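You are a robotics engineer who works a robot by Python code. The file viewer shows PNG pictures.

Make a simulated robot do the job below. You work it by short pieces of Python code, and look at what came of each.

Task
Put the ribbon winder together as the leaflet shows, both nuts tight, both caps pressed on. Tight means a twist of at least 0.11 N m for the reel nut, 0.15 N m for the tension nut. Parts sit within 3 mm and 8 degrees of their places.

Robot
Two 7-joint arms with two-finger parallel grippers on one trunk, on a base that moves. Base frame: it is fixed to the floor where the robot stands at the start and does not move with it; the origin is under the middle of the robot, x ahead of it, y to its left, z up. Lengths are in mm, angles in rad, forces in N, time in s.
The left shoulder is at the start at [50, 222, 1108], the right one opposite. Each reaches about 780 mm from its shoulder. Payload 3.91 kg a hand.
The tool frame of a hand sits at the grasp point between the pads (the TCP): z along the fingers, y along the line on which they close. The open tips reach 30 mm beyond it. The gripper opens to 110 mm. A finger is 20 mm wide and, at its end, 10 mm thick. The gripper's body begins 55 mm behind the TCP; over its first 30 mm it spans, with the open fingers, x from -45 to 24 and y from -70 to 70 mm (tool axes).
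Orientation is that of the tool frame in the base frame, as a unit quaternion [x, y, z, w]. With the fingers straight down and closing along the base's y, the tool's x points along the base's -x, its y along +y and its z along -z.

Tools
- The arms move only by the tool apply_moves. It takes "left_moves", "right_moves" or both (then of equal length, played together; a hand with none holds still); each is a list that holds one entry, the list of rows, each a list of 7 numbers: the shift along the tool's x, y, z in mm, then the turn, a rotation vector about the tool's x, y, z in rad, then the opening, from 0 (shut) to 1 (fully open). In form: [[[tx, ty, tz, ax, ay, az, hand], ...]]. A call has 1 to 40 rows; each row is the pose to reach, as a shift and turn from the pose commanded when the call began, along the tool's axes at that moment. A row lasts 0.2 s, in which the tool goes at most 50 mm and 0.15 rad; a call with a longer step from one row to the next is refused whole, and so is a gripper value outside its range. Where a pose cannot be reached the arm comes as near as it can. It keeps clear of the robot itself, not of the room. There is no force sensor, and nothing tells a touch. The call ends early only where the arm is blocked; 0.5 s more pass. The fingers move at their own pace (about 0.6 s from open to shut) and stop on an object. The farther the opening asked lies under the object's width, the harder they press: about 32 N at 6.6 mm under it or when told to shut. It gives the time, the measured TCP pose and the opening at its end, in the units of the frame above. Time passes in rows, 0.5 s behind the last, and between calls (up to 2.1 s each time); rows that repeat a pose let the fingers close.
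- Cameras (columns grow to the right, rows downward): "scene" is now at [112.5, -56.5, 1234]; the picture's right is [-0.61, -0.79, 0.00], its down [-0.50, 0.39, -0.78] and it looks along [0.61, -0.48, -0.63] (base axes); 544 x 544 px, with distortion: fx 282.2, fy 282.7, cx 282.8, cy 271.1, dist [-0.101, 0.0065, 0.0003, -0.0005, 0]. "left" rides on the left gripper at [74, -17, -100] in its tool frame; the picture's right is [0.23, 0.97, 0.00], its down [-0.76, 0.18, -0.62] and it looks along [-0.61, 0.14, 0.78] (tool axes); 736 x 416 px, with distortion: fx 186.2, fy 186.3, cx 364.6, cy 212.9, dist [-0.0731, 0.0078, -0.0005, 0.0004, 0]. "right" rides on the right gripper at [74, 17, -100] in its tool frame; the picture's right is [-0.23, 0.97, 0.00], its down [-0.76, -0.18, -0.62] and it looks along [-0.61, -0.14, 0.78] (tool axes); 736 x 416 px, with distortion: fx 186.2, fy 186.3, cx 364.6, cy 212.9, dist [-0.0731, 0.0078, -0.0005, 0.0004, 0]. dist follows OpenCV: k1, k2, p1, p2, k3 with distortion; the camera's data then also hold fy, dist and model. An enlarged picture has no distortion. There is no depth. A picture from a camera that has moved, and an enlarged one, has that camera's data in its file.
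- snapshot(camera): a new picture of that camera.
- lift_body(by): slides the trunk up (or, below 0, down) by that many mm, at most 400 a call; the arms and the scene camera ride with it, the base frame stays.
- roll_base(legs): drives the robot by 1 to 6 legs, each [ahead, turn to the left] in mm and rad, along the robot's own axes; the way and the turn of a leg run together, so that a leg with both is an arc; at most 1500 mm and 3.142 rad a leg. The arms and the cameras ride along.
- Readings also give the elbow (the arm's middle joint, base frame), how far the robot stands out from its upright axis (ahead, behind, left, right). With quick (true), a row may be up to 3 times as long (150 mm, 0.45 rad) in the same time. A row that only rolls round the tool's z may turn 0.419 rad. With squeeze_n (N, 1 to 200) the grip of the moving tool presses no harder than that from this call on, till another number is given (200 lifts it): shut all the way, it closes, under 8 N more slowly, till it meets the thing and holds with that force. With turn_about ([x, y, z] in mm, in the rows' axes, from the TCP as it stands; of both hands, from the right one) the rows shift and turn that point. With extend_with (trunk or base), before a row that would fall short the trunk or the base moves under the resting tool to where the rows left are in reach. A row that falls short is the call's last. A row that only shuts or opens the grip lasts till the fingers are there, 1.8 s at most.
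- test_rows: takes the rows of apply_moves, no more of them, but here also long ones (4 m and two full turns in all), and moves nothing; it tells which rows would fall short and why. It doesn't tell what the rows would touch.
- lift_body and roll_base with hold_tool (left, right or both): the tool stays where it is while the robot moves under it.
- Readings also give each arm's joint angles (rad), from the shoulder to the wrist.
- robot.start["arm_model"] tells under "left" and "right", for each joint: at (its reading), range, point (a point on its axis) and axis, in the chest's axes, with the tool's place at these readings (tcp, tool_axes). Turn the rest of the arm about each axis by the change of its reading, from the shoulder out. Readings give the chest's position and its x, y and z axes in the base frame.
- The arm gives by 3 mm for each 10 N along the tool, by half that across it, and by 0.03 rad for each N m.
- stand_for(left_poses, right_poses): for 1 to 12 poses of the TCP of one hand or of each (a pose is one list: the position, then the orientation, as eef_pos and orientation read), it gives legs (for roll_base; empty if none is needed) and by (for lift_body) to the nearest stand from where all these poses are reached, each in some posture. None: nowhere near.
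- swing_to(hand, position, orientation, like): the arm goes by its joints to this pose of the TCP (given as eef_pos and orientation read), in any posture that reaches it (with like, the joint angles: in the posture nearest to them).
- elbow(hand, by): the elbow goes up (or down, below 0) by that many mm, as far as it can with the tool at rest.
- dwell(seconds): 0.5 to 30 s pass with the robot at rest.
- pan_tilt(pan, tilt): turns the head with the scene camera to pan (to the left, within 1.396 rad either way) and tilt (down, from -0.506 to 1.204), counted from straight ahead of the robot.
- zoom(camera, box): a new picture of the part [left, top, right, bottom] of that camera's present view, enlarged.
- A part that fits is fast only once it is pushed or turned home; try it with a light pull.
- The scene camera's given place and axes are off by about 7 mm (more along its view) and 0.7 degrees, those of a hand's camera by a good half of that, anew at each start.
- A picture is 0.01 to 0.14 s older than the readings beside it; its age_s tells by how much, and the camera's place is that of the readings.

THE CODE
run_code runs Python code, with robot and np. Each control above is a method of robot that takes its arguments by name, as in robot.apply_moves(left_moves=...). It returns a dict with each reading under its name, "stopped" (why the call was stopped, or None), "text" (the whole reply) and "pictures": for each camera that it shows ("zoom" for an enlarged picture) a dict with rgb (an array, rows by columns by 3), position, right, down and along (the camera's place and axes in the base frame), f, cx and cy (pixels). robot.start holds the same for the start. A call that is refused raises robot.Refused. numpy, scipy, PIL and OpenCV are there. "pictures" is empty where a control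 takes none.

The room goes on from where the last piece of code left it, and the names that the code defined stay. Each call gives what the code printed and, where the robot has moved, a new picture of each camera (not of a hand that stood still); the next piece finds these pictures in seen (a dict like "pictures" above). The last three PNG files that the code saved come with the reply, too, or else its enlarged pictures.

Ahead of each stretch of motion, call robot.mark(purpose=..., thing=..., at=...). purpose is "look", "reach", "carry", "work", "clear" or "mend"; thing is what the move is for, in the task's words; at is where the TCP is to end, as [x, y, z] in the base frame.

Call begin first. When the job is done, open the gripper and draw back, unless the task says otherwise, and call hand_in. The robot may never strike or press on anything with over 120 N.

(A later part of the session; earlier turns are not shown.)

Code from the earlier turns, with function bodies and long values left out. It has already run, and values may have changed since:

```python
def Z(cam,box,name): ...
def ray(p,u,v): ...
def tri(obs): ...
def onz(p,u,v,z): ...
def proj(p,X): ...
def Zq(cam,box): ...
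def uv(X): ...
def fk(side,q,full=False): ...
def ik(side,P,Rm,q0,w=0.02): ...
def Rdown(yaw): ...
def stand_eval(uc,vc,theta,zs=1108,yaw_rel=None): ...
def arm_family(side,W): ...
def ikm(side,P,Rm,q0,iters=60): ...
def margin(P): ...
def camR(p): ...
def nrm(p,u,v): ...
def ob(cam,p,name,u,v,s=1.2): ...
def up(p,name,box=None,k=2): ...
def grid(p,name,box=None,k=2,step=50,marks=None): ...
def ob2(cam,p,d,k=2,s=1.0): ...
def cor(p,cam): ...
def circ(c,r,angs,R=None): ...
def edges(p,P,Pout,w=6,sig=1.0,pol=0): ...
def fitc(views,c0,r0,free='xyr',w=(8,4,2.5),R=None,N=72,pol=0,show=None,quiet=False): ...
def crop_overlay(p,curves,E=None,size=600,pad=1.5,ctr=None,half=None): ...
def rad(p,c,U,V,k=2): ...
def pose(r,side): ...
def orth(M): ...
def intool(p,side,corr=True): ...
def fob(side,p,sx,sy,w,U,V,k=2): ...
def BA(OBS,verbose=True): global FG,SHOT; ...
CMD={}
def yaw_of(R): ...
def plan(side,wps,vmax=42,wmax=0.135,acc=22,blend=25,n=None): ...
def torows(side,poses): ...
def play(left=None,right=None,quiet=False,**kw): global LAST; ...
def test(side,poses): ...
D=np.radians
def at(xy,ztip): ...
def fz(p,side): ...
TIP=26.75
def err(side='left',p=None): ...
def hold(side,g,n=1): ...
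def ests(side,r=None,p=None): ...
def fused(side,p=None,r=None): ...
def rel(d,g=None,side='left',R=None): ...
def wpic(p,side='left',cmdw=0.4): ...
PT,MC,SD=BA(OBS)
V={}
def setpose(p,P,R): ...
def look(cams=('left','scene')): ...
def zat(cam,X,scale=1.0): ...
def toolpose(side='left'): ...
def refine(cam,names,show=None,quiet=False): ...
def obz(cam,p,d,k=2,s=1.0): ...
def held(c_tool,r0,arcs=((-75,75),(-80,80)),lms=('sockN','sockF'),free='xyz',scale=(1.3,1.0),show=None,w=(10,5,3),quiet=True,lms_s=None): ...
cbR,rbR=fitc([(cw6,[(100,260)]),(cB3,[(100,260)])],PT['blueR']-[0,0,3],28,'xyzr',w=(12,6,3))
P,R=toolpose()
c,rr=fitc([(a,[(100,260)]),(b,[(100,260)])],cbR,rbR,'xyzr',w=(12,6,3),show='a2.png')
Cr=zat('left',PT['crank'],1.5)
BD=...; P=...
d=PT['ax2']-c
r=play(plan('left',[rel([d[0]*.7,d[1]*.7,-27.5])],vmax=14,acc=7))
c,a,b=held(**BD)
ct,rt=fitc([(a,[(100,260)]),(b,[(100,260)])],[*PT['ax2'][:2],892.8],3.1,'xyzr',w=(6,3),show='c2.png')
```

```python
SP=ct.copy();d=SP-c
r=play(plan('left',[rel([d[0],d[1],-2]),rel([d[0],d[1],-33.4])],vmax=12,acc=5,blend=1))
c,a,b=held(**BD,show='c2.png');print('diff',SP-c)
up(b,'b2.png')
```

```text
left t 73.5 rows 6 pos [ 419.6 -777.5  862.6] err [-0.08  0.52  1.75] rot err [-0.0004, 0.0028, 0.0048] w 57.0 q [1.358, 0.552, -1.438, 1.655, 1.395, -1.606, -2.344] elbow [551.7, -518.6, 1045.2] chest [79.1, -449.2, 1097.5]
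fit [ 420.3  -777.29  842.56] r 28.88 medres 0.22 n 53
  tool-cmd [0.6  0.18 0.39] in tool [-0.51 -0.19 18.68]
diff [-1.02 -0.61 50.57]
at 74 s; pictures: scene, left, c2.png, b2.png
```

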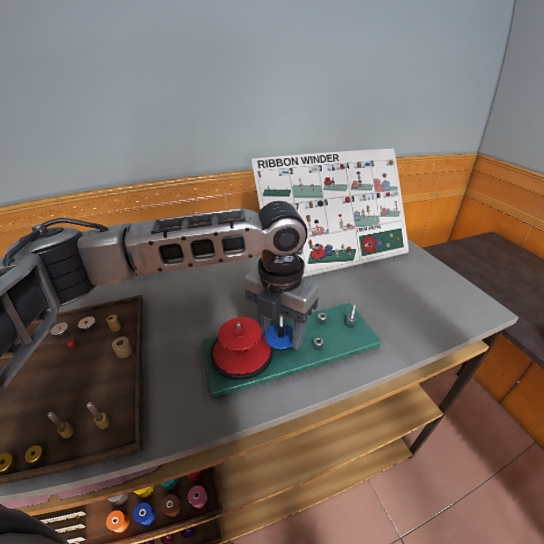

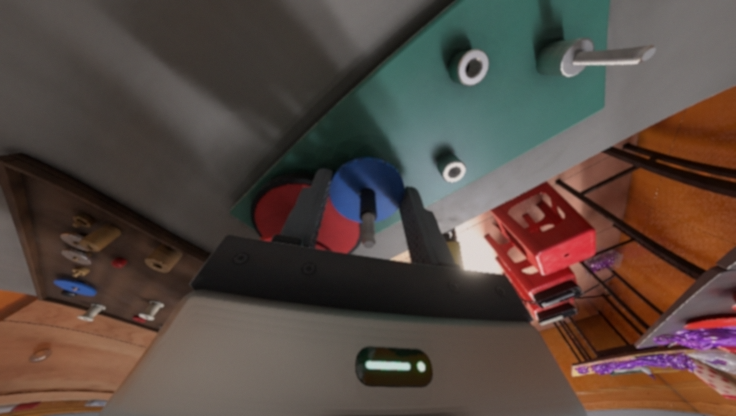

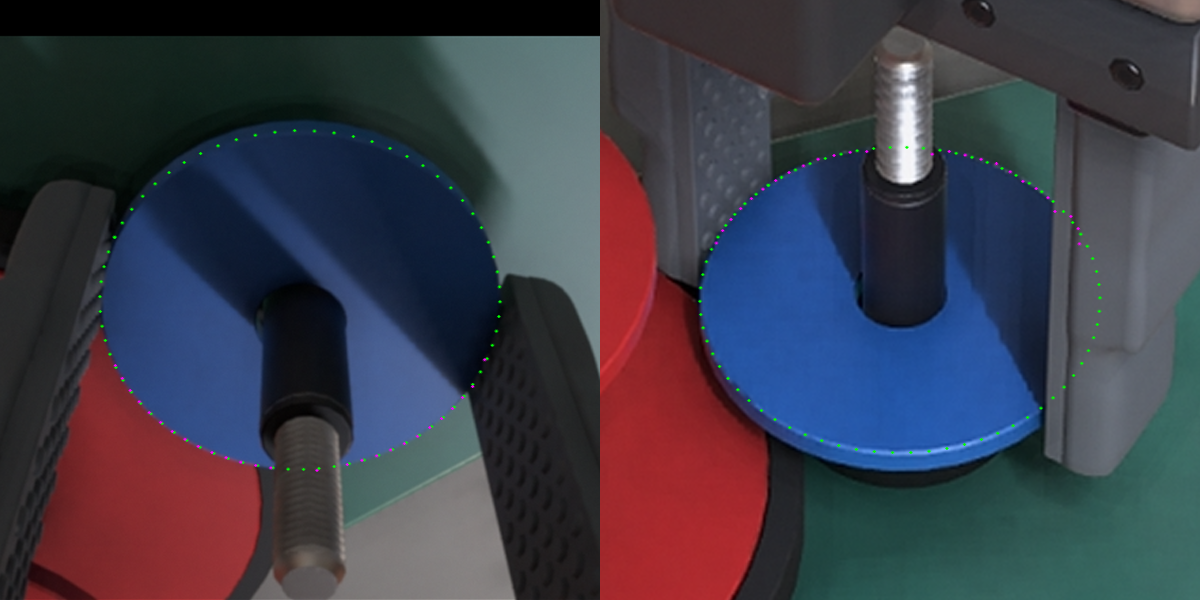

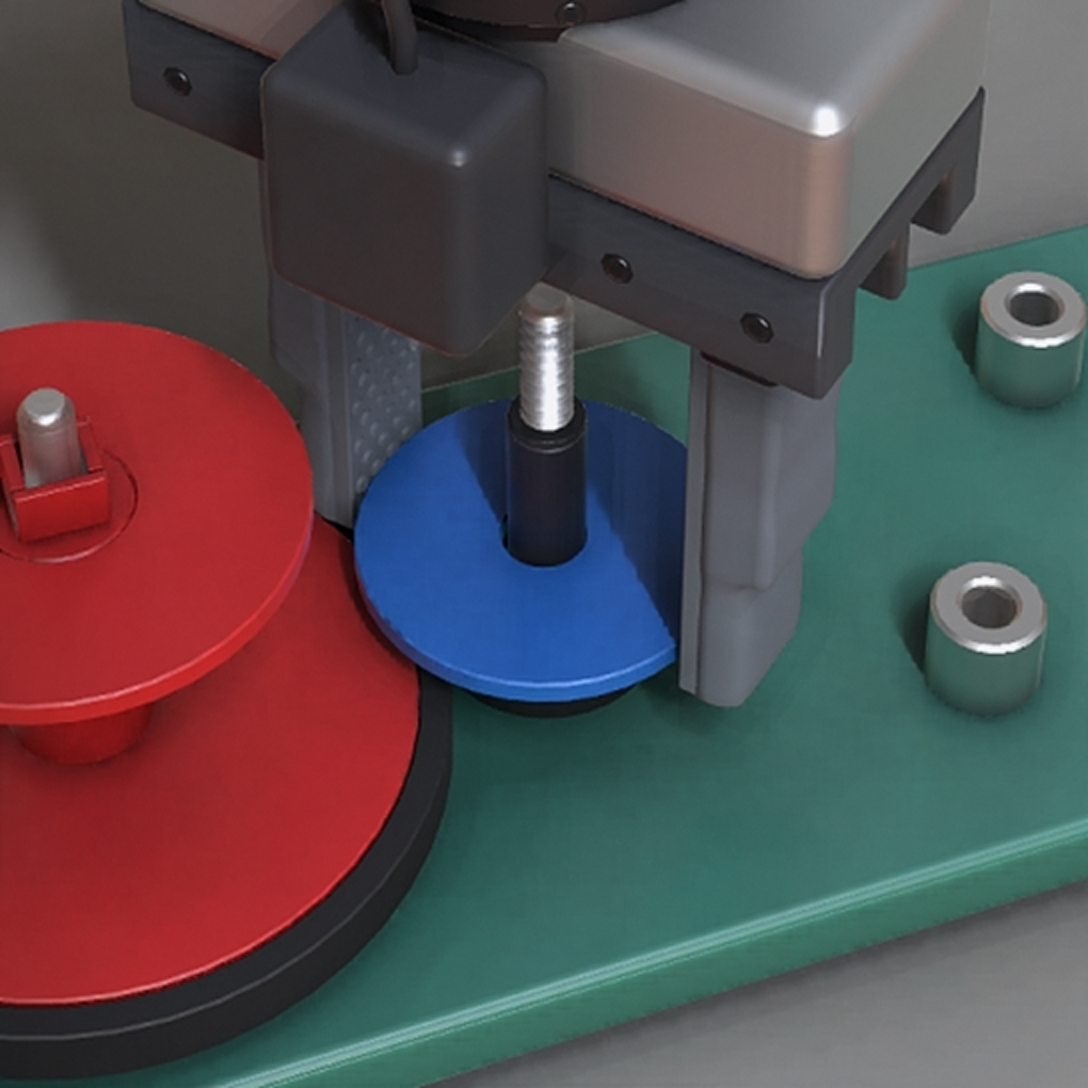

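```python
robot.mark(purpose='clear',thing='blue disc on the spindle',at=at(SP,925).tolist())
r=play(hold('left',0.59),quiet=True)
W=PT['core'];Yw=D(-55);g=41/110
robot.mark(purpose='reach',thing='wooden core',at=at(W,824).tolist())
P=CMD['left'][0]
ps=plan('left',[(at(P,925),CMD['left'][1],.59),(at(W,915),Rdown(Yw),g),(at(W,848),Rdown(Yw),g)],blend=22)
r=play(ps)
def part(c0,r0,arcs=((100,260),(100,260)),free='xyzr',scale=(1.2,1.0),show='c2.png',w=(12,6,3),dolook=True):
    if dolook: look()
    P,R=toolpose();al=lambda x: x if isinstance(x,list) else [x]
    a,b=zat('left',c0,scale[0]),zat('scene',c0,scale[1])
    vs=[(a,al(arcs[0]))]+([(b,al(arcs[1]))] if arcs[1] is not None else [])
    c,rr=fitc(vs,c0,r0,free,w=w,show=show)
    print('  tool-cmd',P-CMD['left'][0],'in tool',R.T@(c-P))
    return c,c-P,a,b
c,dd,a,b=part(PT['core'],15)
ch,rh=fitc([(a,[(-80,80)]),(b,[(-80,80)])],c,6.4,'xyzr',w=(4,2))
cb_,_=fitc([(b,[(-60,60)])],[c[0],c[1],811],15,'z',w=(6,3))
up(a,'a2.png');up(b,'b2.png')
```

```text
left t 77.2 rows 13 pos [ 604.3 -551.5  872.7] err [-2.75 -1.07 -2.05] rot err [-0.0035, 0.0063, 0.004] w 41.9 q [1.237, 1.445, -1.347, 1.955, 1.496, -1.484, -2.576] elbow [569.4, -265.4, 1090.0] chest [79.3, -449.7, 1104.2]
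fit [ 607.06 -550.56  836.69] r 14.81 medres 0.03 n 56
  tool-cmd [-2.14 -1.58 -1.09] in tool [ 0.05 -2.79 36.95]
fit [ 607.12 -550.56  836.47] r 6.37 medres 0.02 n 66
fit [ 607.06 -550.56  811.44] r 15 medres 0.04 n 24
at 77 s; pictures: scene, left, c2.png, a2.png, b2.png
```

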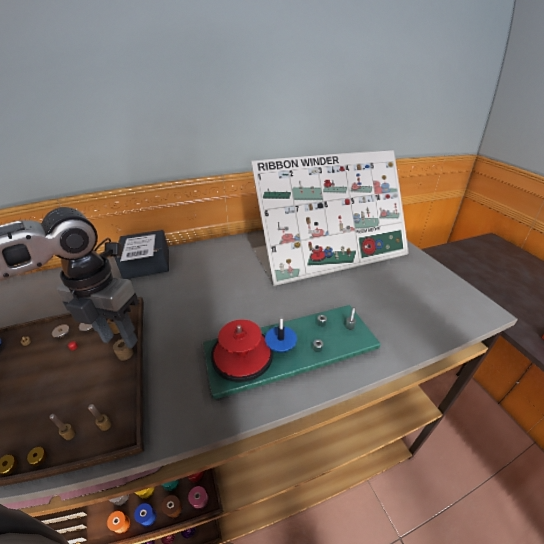

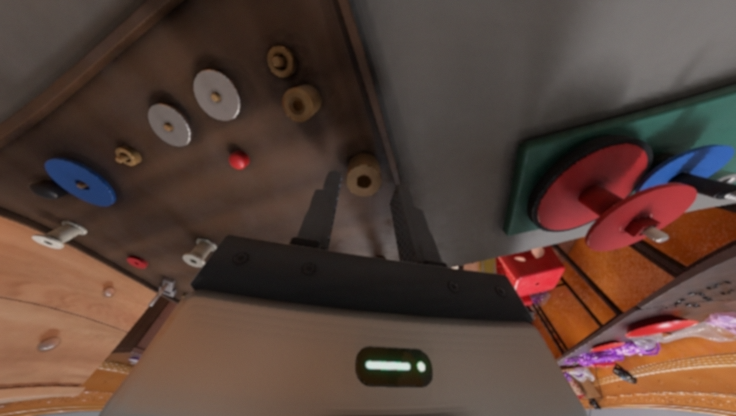

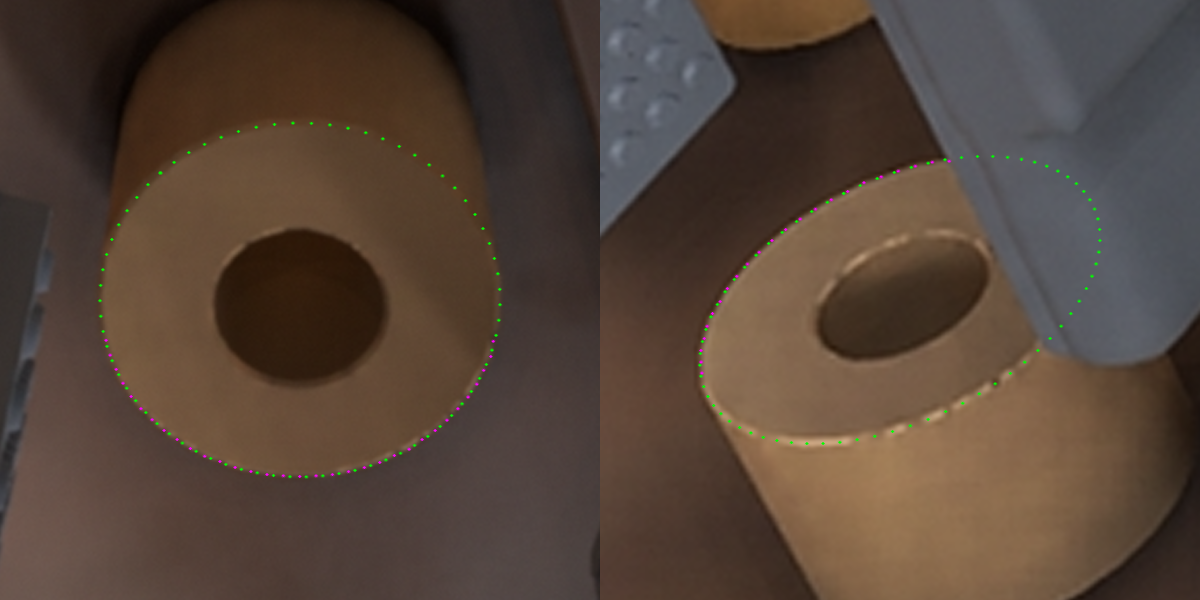

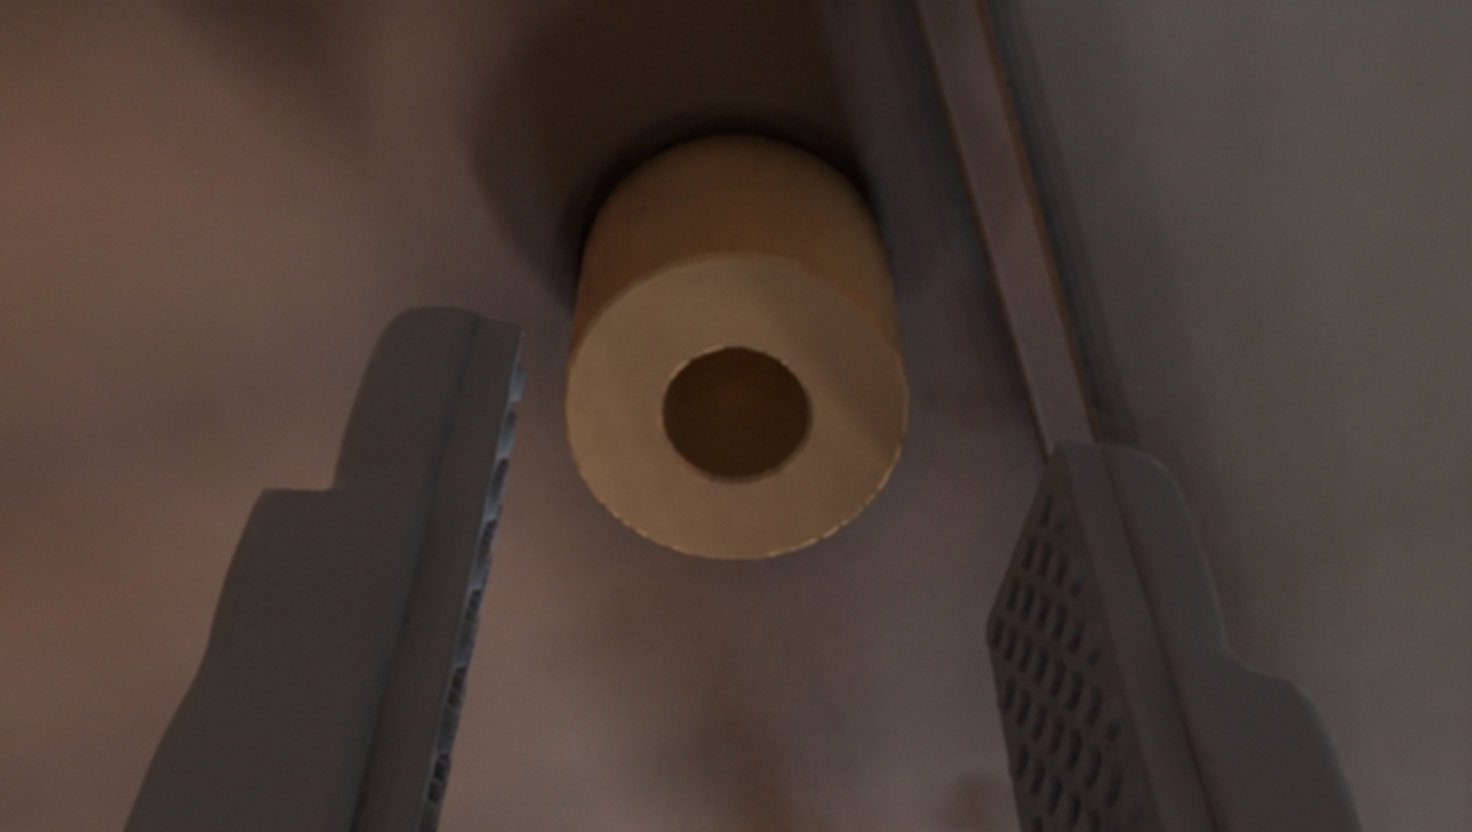

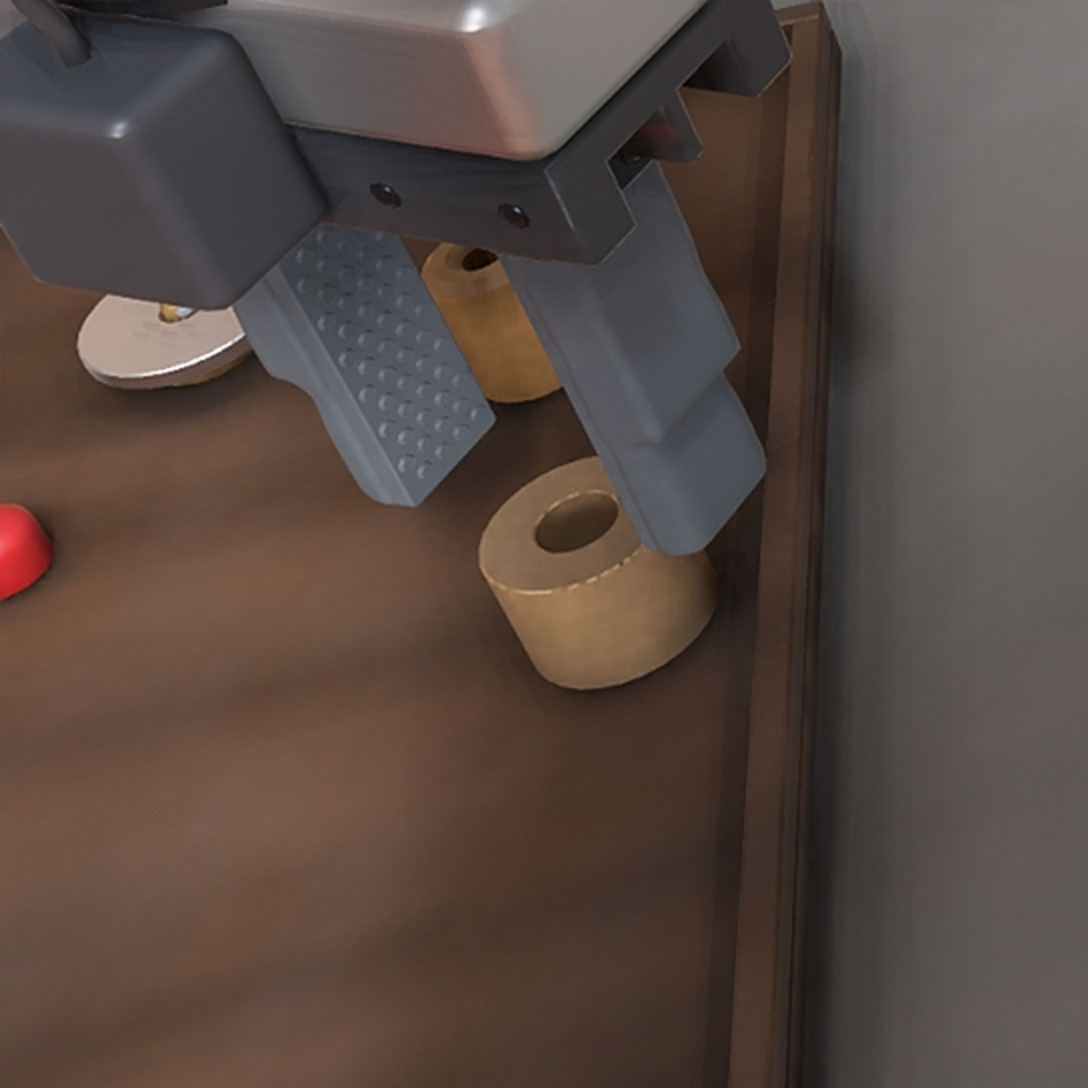

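```python
o,d1=ray(b,785/2,150/2);_,d2=ray(b,729/2,1080/2);nn=np.cross(d1,d2);o2,d3=ray(a,1000/2,297/2);X=o2+d3*((o-o2)@nn)/(d3@nn);print('wall',X,uv(X))
assert X[2]<822
r=play(plan('left',[rel([dd[0]*.9,dd[1]*.9,dd[2]+TIP-12.5],0.35)],acc=8))
r=play(hold('left',0.0),squeeze_n=25)
if r['left_width']>27:
    robot.mark(purpose='carry',thing='wooden core onto the spindle',at=at(SP,853).tolist())
    P=CMD['left'][0];Yb=D(-70)
    ps=plan('left',[(at(P,928),CMD['left'][1],0),(at(SP,928),Rdown(Yb),0),(at(SP,893+13+5),Rdown(Yb),0)],blend=22)
    r=play(ps)
    CO=dict(c_tool=[0,0,14.3],r0=14.81,arcs=([(105,255)],[(105,255)]),scale=(1.2,1.0))
    c,a,b=held(**CO,show='c2.png',quiet=False)
    cb_,_=fitc([(a,[(-70,70)]),(b,[(-70,70)])],c-[0,0,25.2],15,'xyz',w=(6,3))
    print('diff',SP-cb_)
    up(a,'a2.png');up(b,'b2.png')
```

```text
wall [ 592.79 -570.67  819.2 ] [ 771.13 -287.09]
left t 78.2 rows 4 pos [ 607.6 -549.1  852.2] err [-1.38  0.02  0.17] rot err [-0.0017, 0.0054, 0.0022] w 38.8 q [1.192, 1.443, -1.374, 1.939, 1.466, -1.421, -2.587] elbow [571.4, -266.2, 1089.5] chest [79.4, -449.6, 1104.2]
left t 79.1 rows 1 pos [ 607.5 -549.2  852.2] err [-1.48 -0.08  0.17] rot err [-0.0017, 0.0054, 0.0022] w 28.2 q [1.192, 1.443, -1.374, 1.939, 1.466, -1.421, -2.587] elbow [571.4, -266.2, 1089.5] chest [79.3, -449.6, 1104.2]
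left t 82.0 rows 12 pos [ 419.8 -778.4  939.9] err [ 0.52 -0.5   2.15] rot err [-0.0033, 0.0023, 0.0019] w 28.1 q [1.475, 0.546, -1.363, 1.665, 1.504, -1.733, -2.241] elbow [550.7, -524.5, 1082.8] chest [79.8, -449.2, 1104.7]
left shift [ 0.11 -0.07 -0.43] mrad [ 0.11 -0.09  0.01] res [-0.02 -0.03  0.01  0.02]
scene shift [ 0.22 -0.06  0.05] mrad [ 0.09 -0.31 -0.12] res [ 0.05 -0.02 -0.05  0.01]
fit [ 420.3  -779.69  923.99] r 14.81 medres 0.24 n 58
  tool-cmd [ 0.48 -0.55  1.08] in tool [ 1.33 -0.13 14.84]
fit [ 420.39 -779.55  899.07] r 15 medres 0.31 n 57
diff [-1.11  1.65 -5.95]
at 82 s; pictures: scene, left, c2.png, a2.png, b2.png
```

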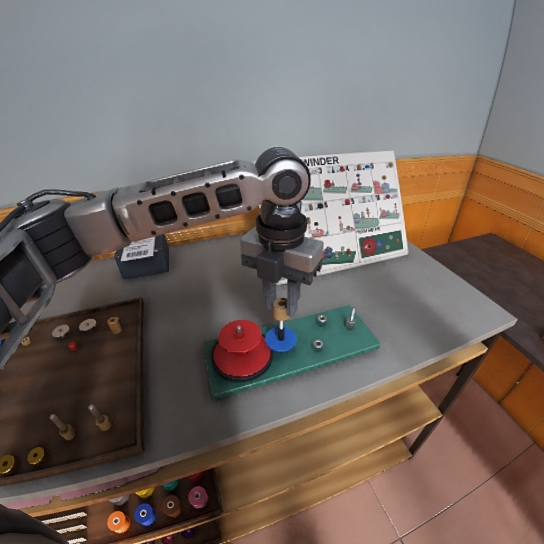

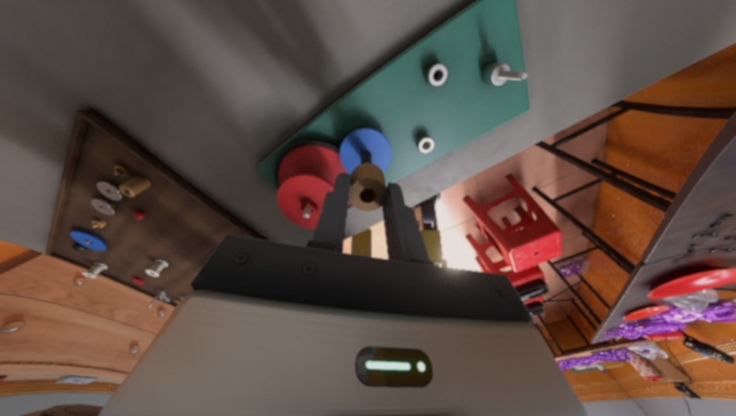

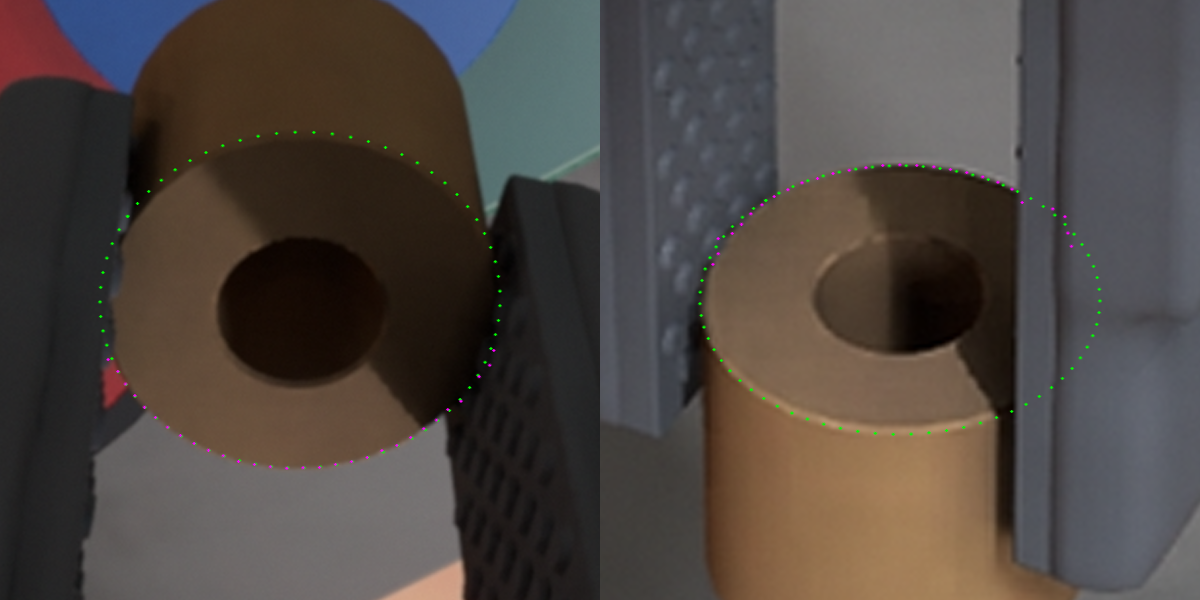

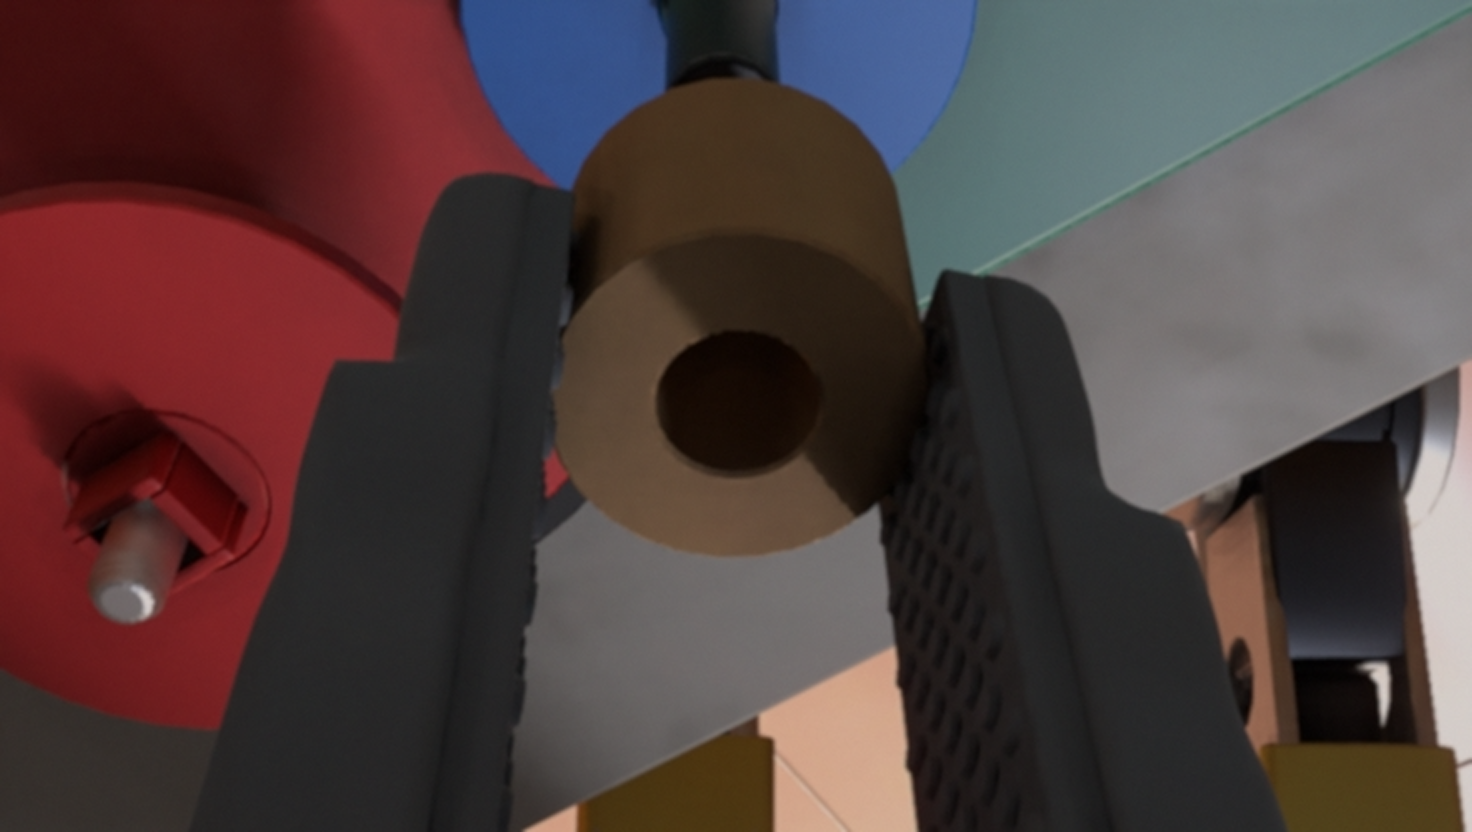

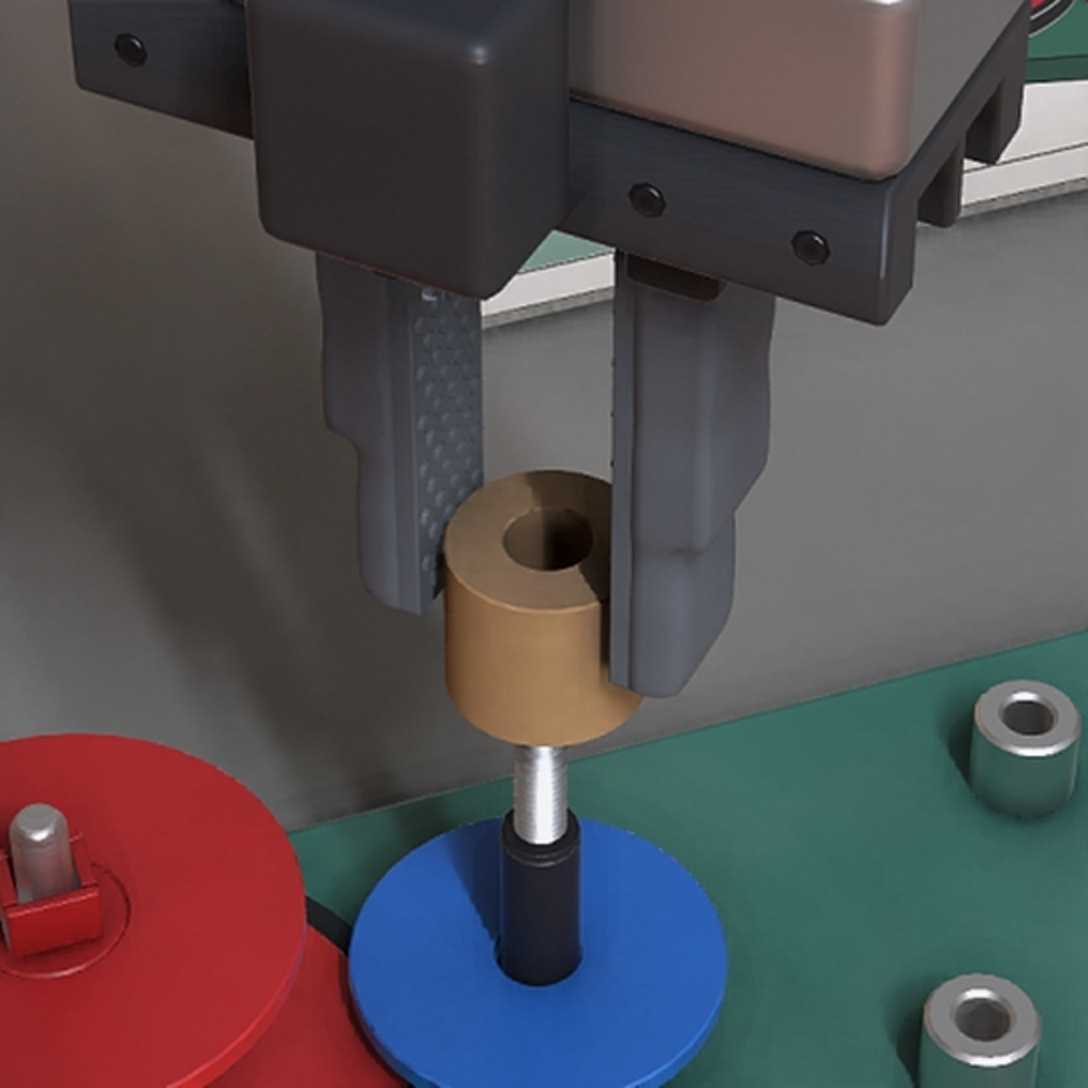

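```python
d=SP-cb_
r=play(plan('left',[rel([d[0]*.9,d[1]*.9,-3.5]),rel([d[0]*.9,d[1]*.9,-27.5])],vmax=14,acc=6,blend=1))
CB=dict(c_tool=[1.3,-.1,39.8],r0=15,arcs=((-70,70),(-70,70)),scale=(1.2,1.0))
c,a,b=held(**CB,show='c2.png');d=SP-c;print('diff',d)
if np.linalg.norm(d[:2])<1.0:
    r=play(plan('left',[rel([d[0]*.7,d[1]*.7,-1.5]),rel([d[0]*.7,d[1]*.7,841.3-c[2]])],vmax=12,acc=5,blend=1))
    c,a,b=held(**CB);print('diff',SP-c);up(b,'b2.png')
```

```text
left t 83.3 rows 5 pos [ 417.8 -777.4  911.1] err [-0.49 -0.99  0.85] rot err [-0.0049, 0.0034, 0.0019] w 28.1 q [1.424, 0.555, -1.386, 1.681, 1.459, -1.686, -2.238] elbow [552.2, -520.6, 1067.4] chest [79.8, -449.0, 1104.7]
fit [ 418.83 -777.42  871.32] r 15 medres 0.27 n 56
  tool-cmd [-0.04  0.18  0.91] in tool [ 1.22 -0.3  39.84]
diff [ 0.45 -0.48 21.8 ]
left t 84.6 rows 5 pos [ 420.  -777.7  882.6] err [ 1.4  -0.95  2.37] rot err [-0.0038, 0.0051, 0.0019] w 28.1 q [1.372, 0.555, -1.41, 1.667, 1.41, -1.637, -2.253] elbow [549.8, -521.8, 1056.9] chest [79.6, -448.9, 1104.7]
fit [ 420.18 -778.15  842.2 ] r 15 medres 0.25 n 56
  tool-cmd [ 1.17 -0.18  1.74] in tool [ 1.24 -0.16 39.77]
diff [-0.9   0.25 50.92]
at 85 s; pictures: scene, left, c2.png, b2.png
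```

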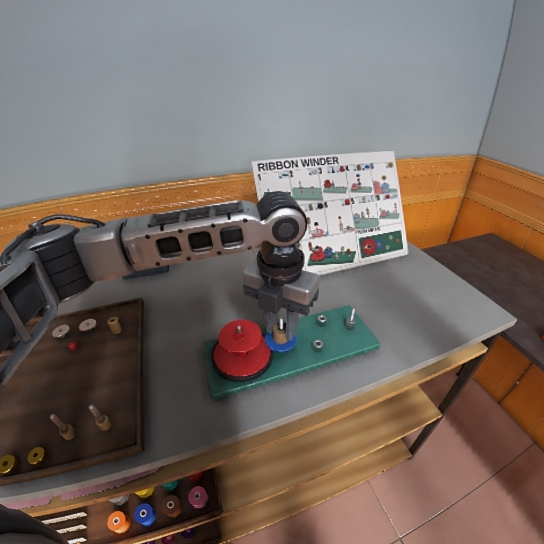

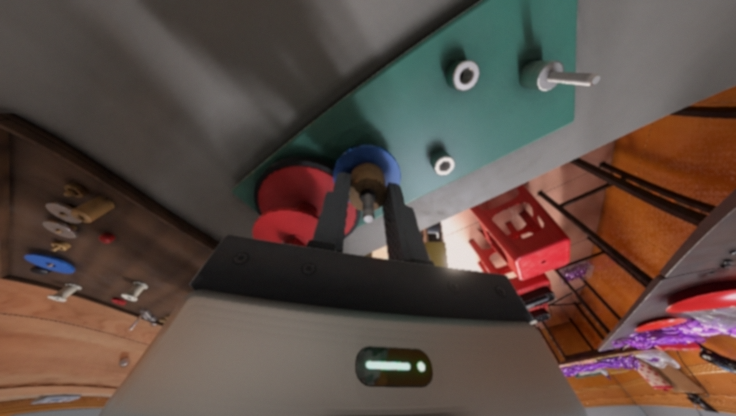

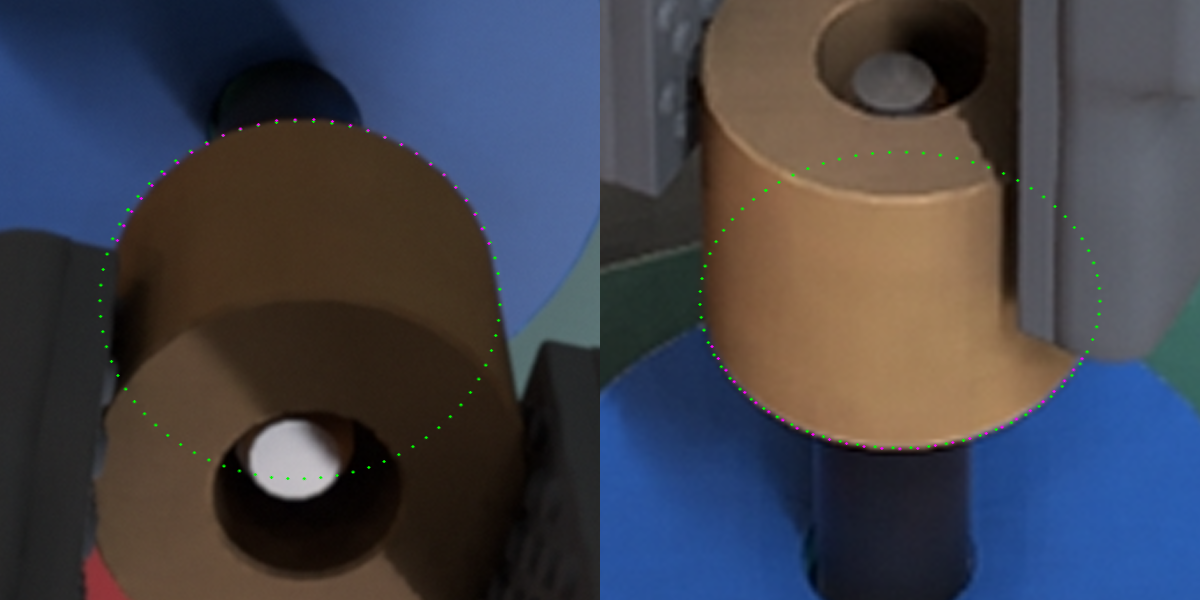

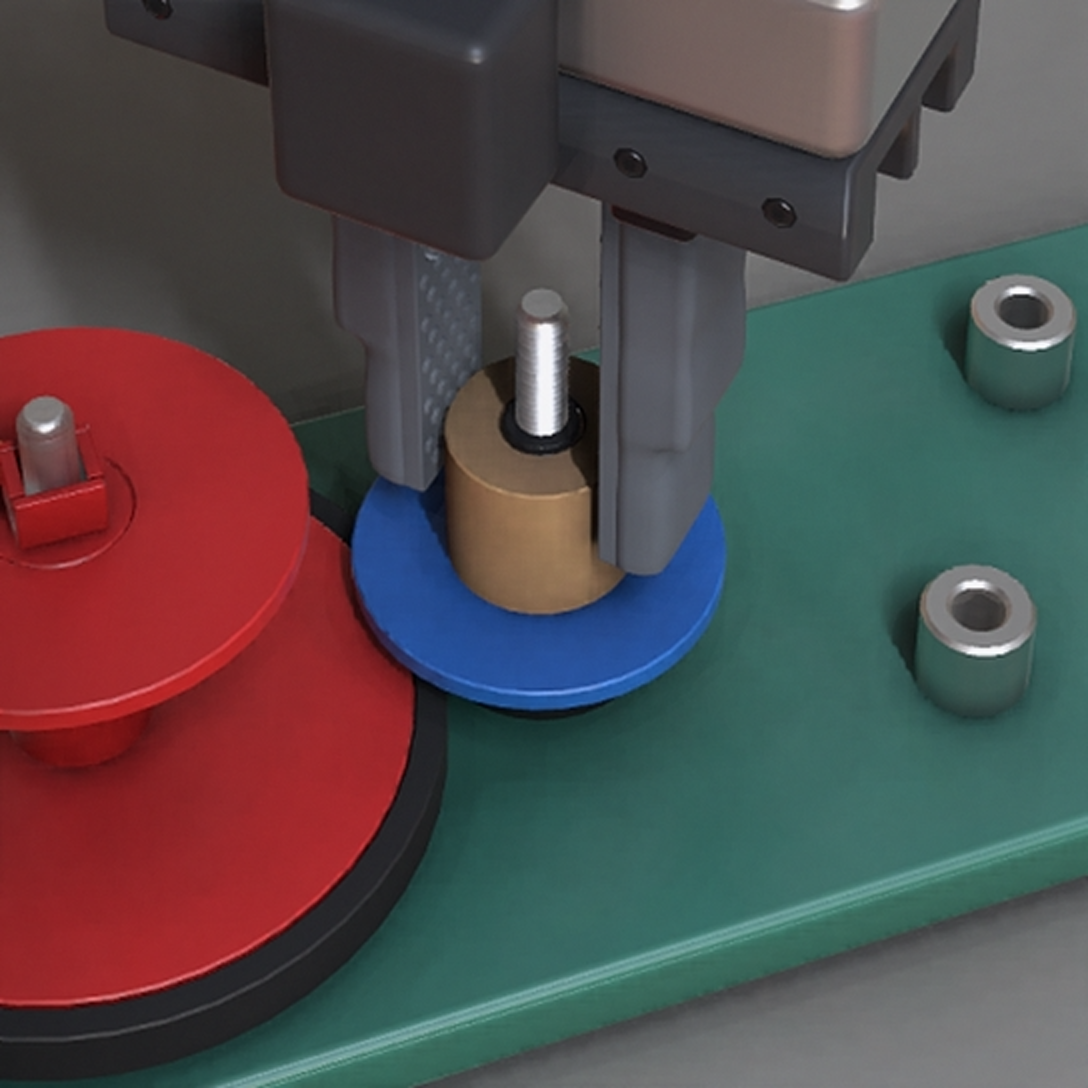

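```python
robot.mark(purpose='clear',thing='wooden core on the spindle',at=at(SP,925).tolist())
r=play(hold('left',0.35),quiet=True)
W=np.array([807.3,-318.7,822.4]);Yw=D(20);g=69/110
robot.mark(purpose='reach',thing='second blue disc',at=at(W,816).tolist())
P=CMD['left'][0]
ps=plan('left',[(at(P,925),CMD['left'][1],.35),(at(W,895),Rdown(Yw),g),(at(W,835),Rdown(Yw),g)],blend=22)
r=play(ps)
c,dd,a,b=part(W,28.88,arcs=((100,260),None),free='xyz',scale=(1.4,1))
up(a,'a2.png')
```

```text
left t 89.6 rows 20 pos [ 805.4 -317.3  858.4] err [-1.9   1.4  -3.35] rot err [0.0039, 0.0007, 0.0049] w 69.2 q [1.169, 1.67, -1.419, 1.127, 1.712, -1.365, -2.327] elbow [544.4, -209.8, 1105.1] chest [80.9, -449.2, 1099.4]
fit [ 807.51 -318.52  822.28] r 28.88 medres 0.02 n 33
  tool-cmd [-1.33  1.27 -2.19] in tool [ 1.01  1.68 37.28]
at 90 s; pictures: scene, left, c2.png, a2.png
```

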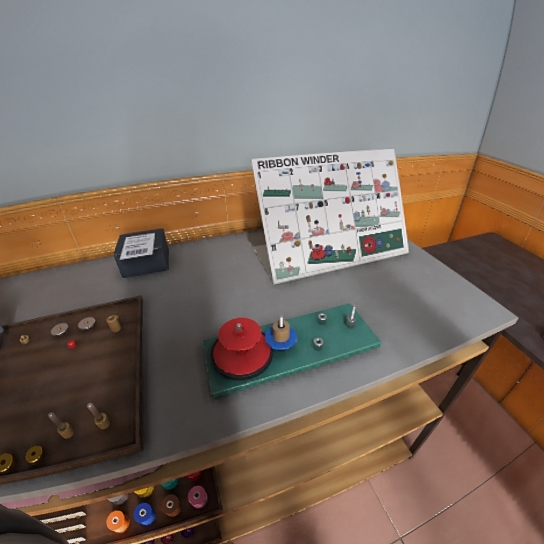

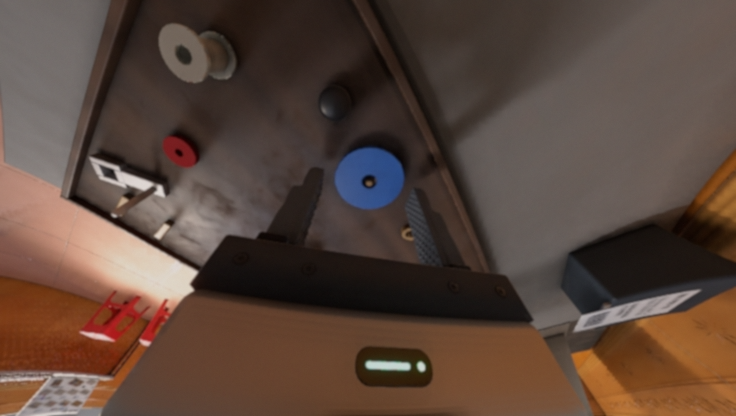

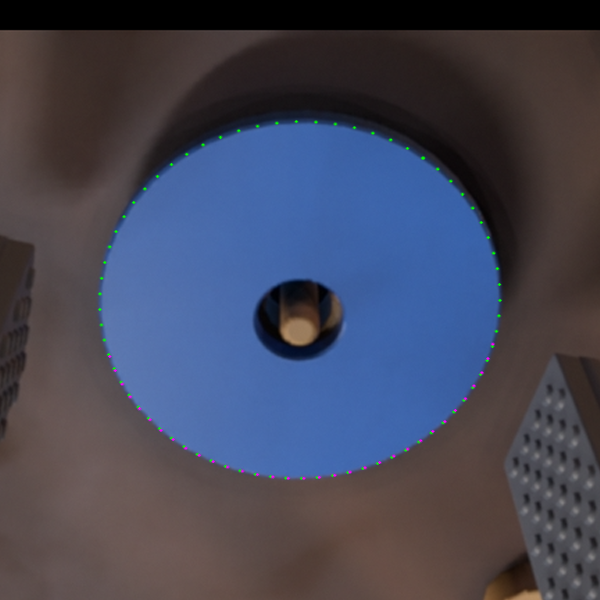

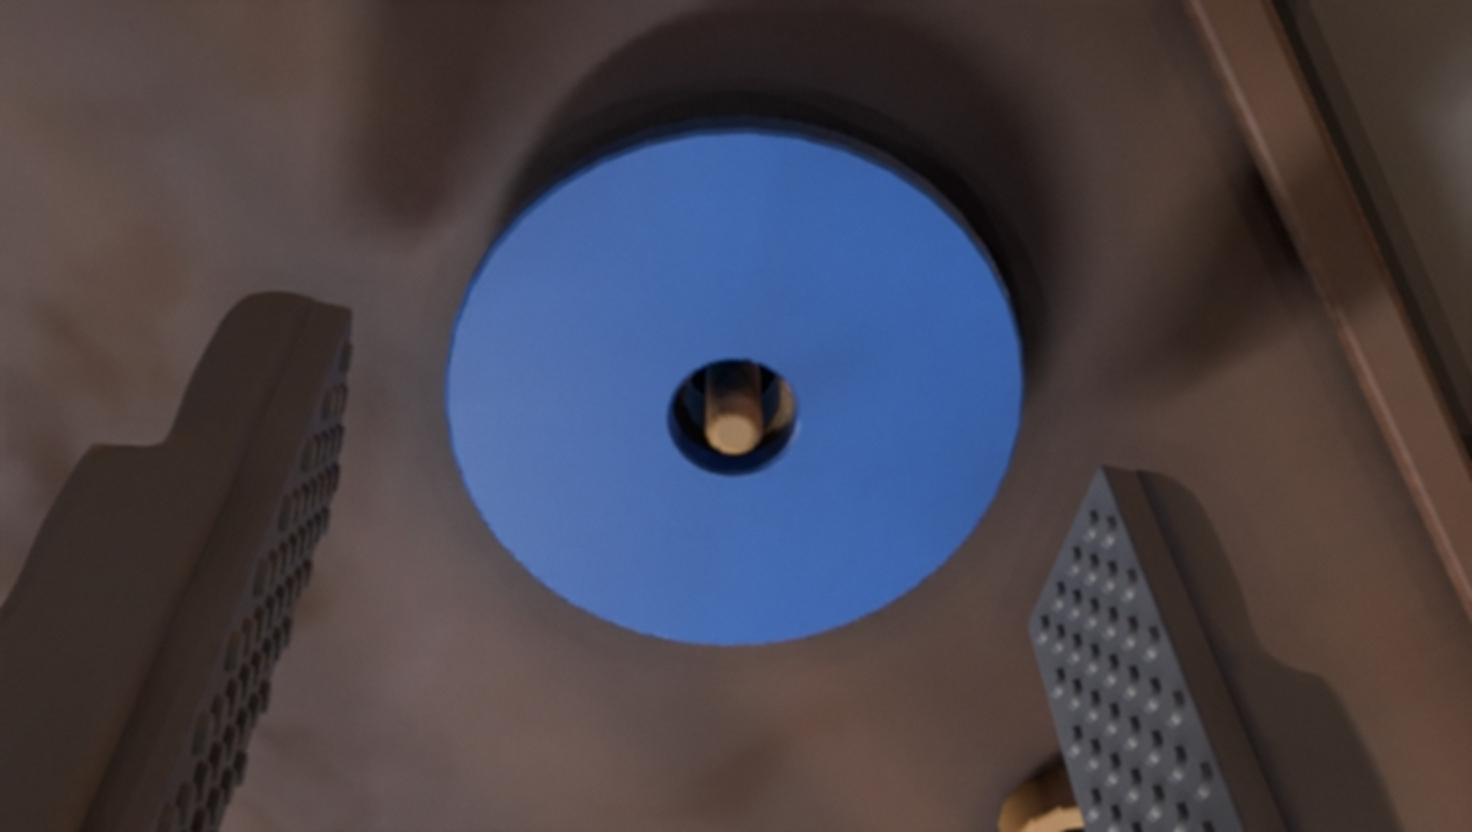

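```python
Kcap=zat('left',[837,-265,818],1.0);Krol=zat('left',PT['rollerL']-[0,0,10],1.3);Kcr=zat('left',(PT['crank']+PT['crankpin'])/2,1.5)
KRAW=dict(V['left']['raw'])
r=play(plan('left',[rel([dd[0]*.85,dd[1]*.85,dd[2]+20.2],0.58)],acc=8))
r=play(hold('left',0.0),squeeze_n=25)
if r['left_width']>54:
    robot.mark(purpose='carry',thing='second blue disc onto the spindle',at=at(SP,863).tolist())
    P=CMD['left'][0];Yb=D(-75)
    ps=plan('left',[(at(P,920),CMD['left'][1],0),(at(SP,920),Rdown(Yb),0),(at(SP,895),Rdown(Yb),0)],blend=22)
    r=play(ps)
    BD['c_tool']=[0,0,20]
    c,a,b=held(**BD,show='c2.png');d=SP-c;print('diff',d)
up(Kcap,'a2.png');up(Kcr,'b2.png')
```

```text
left t 90.6 rows 3 pos [ 807.4 -320.2  845. ] err [-1.21 -0.57  0.33] rot err [0.0016, 0.0023, 0.0049] w 64.1 q [1.147, 1.646, -1.445, 1.103, 1.735, -1.321, -2.335] elbow [547.8, -214.5, 1102.1] chest [80.8, -449.2, 1099.4]
left t 91.3 rows 1 pos [ 807.4 -320.1  844.8] err [-1.21 -0.47  0.13] rot err [0.0016, 0.0023, 0.0049] w 56.8 q [1.147, 1.646, -1.447, 1.101, 1.735, -1.321, -2.337] elbow [550.1, -216.7, 1103.1] chest [80.8, -449.1, 1099.4]
left t 95.7 rows 20 pos [ 422.5 -780.   921.5] err [ 3.22 -2.1  -0.25] rot err [0.0, 0.0, 0.002] w 56.8 q [1.41, 0.545, -1.346, 1.663, 1.447, -1.723, -2.342] elbow [549.8, -522.7, 1070.1] chest [79.9, -449.7, 1107.2]
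fit [ 421.29 -779.09  899.09] r 28.88 medres 0.05 n 55
  tool-cmd [ 2.04 -1.12 -0.72] in tool [ 0.06  0.04 21.93]
diff [-2.    1.19 -5.97]
at 96 s; pictures: scene, left, c2.png, a2.png, b2.png
```

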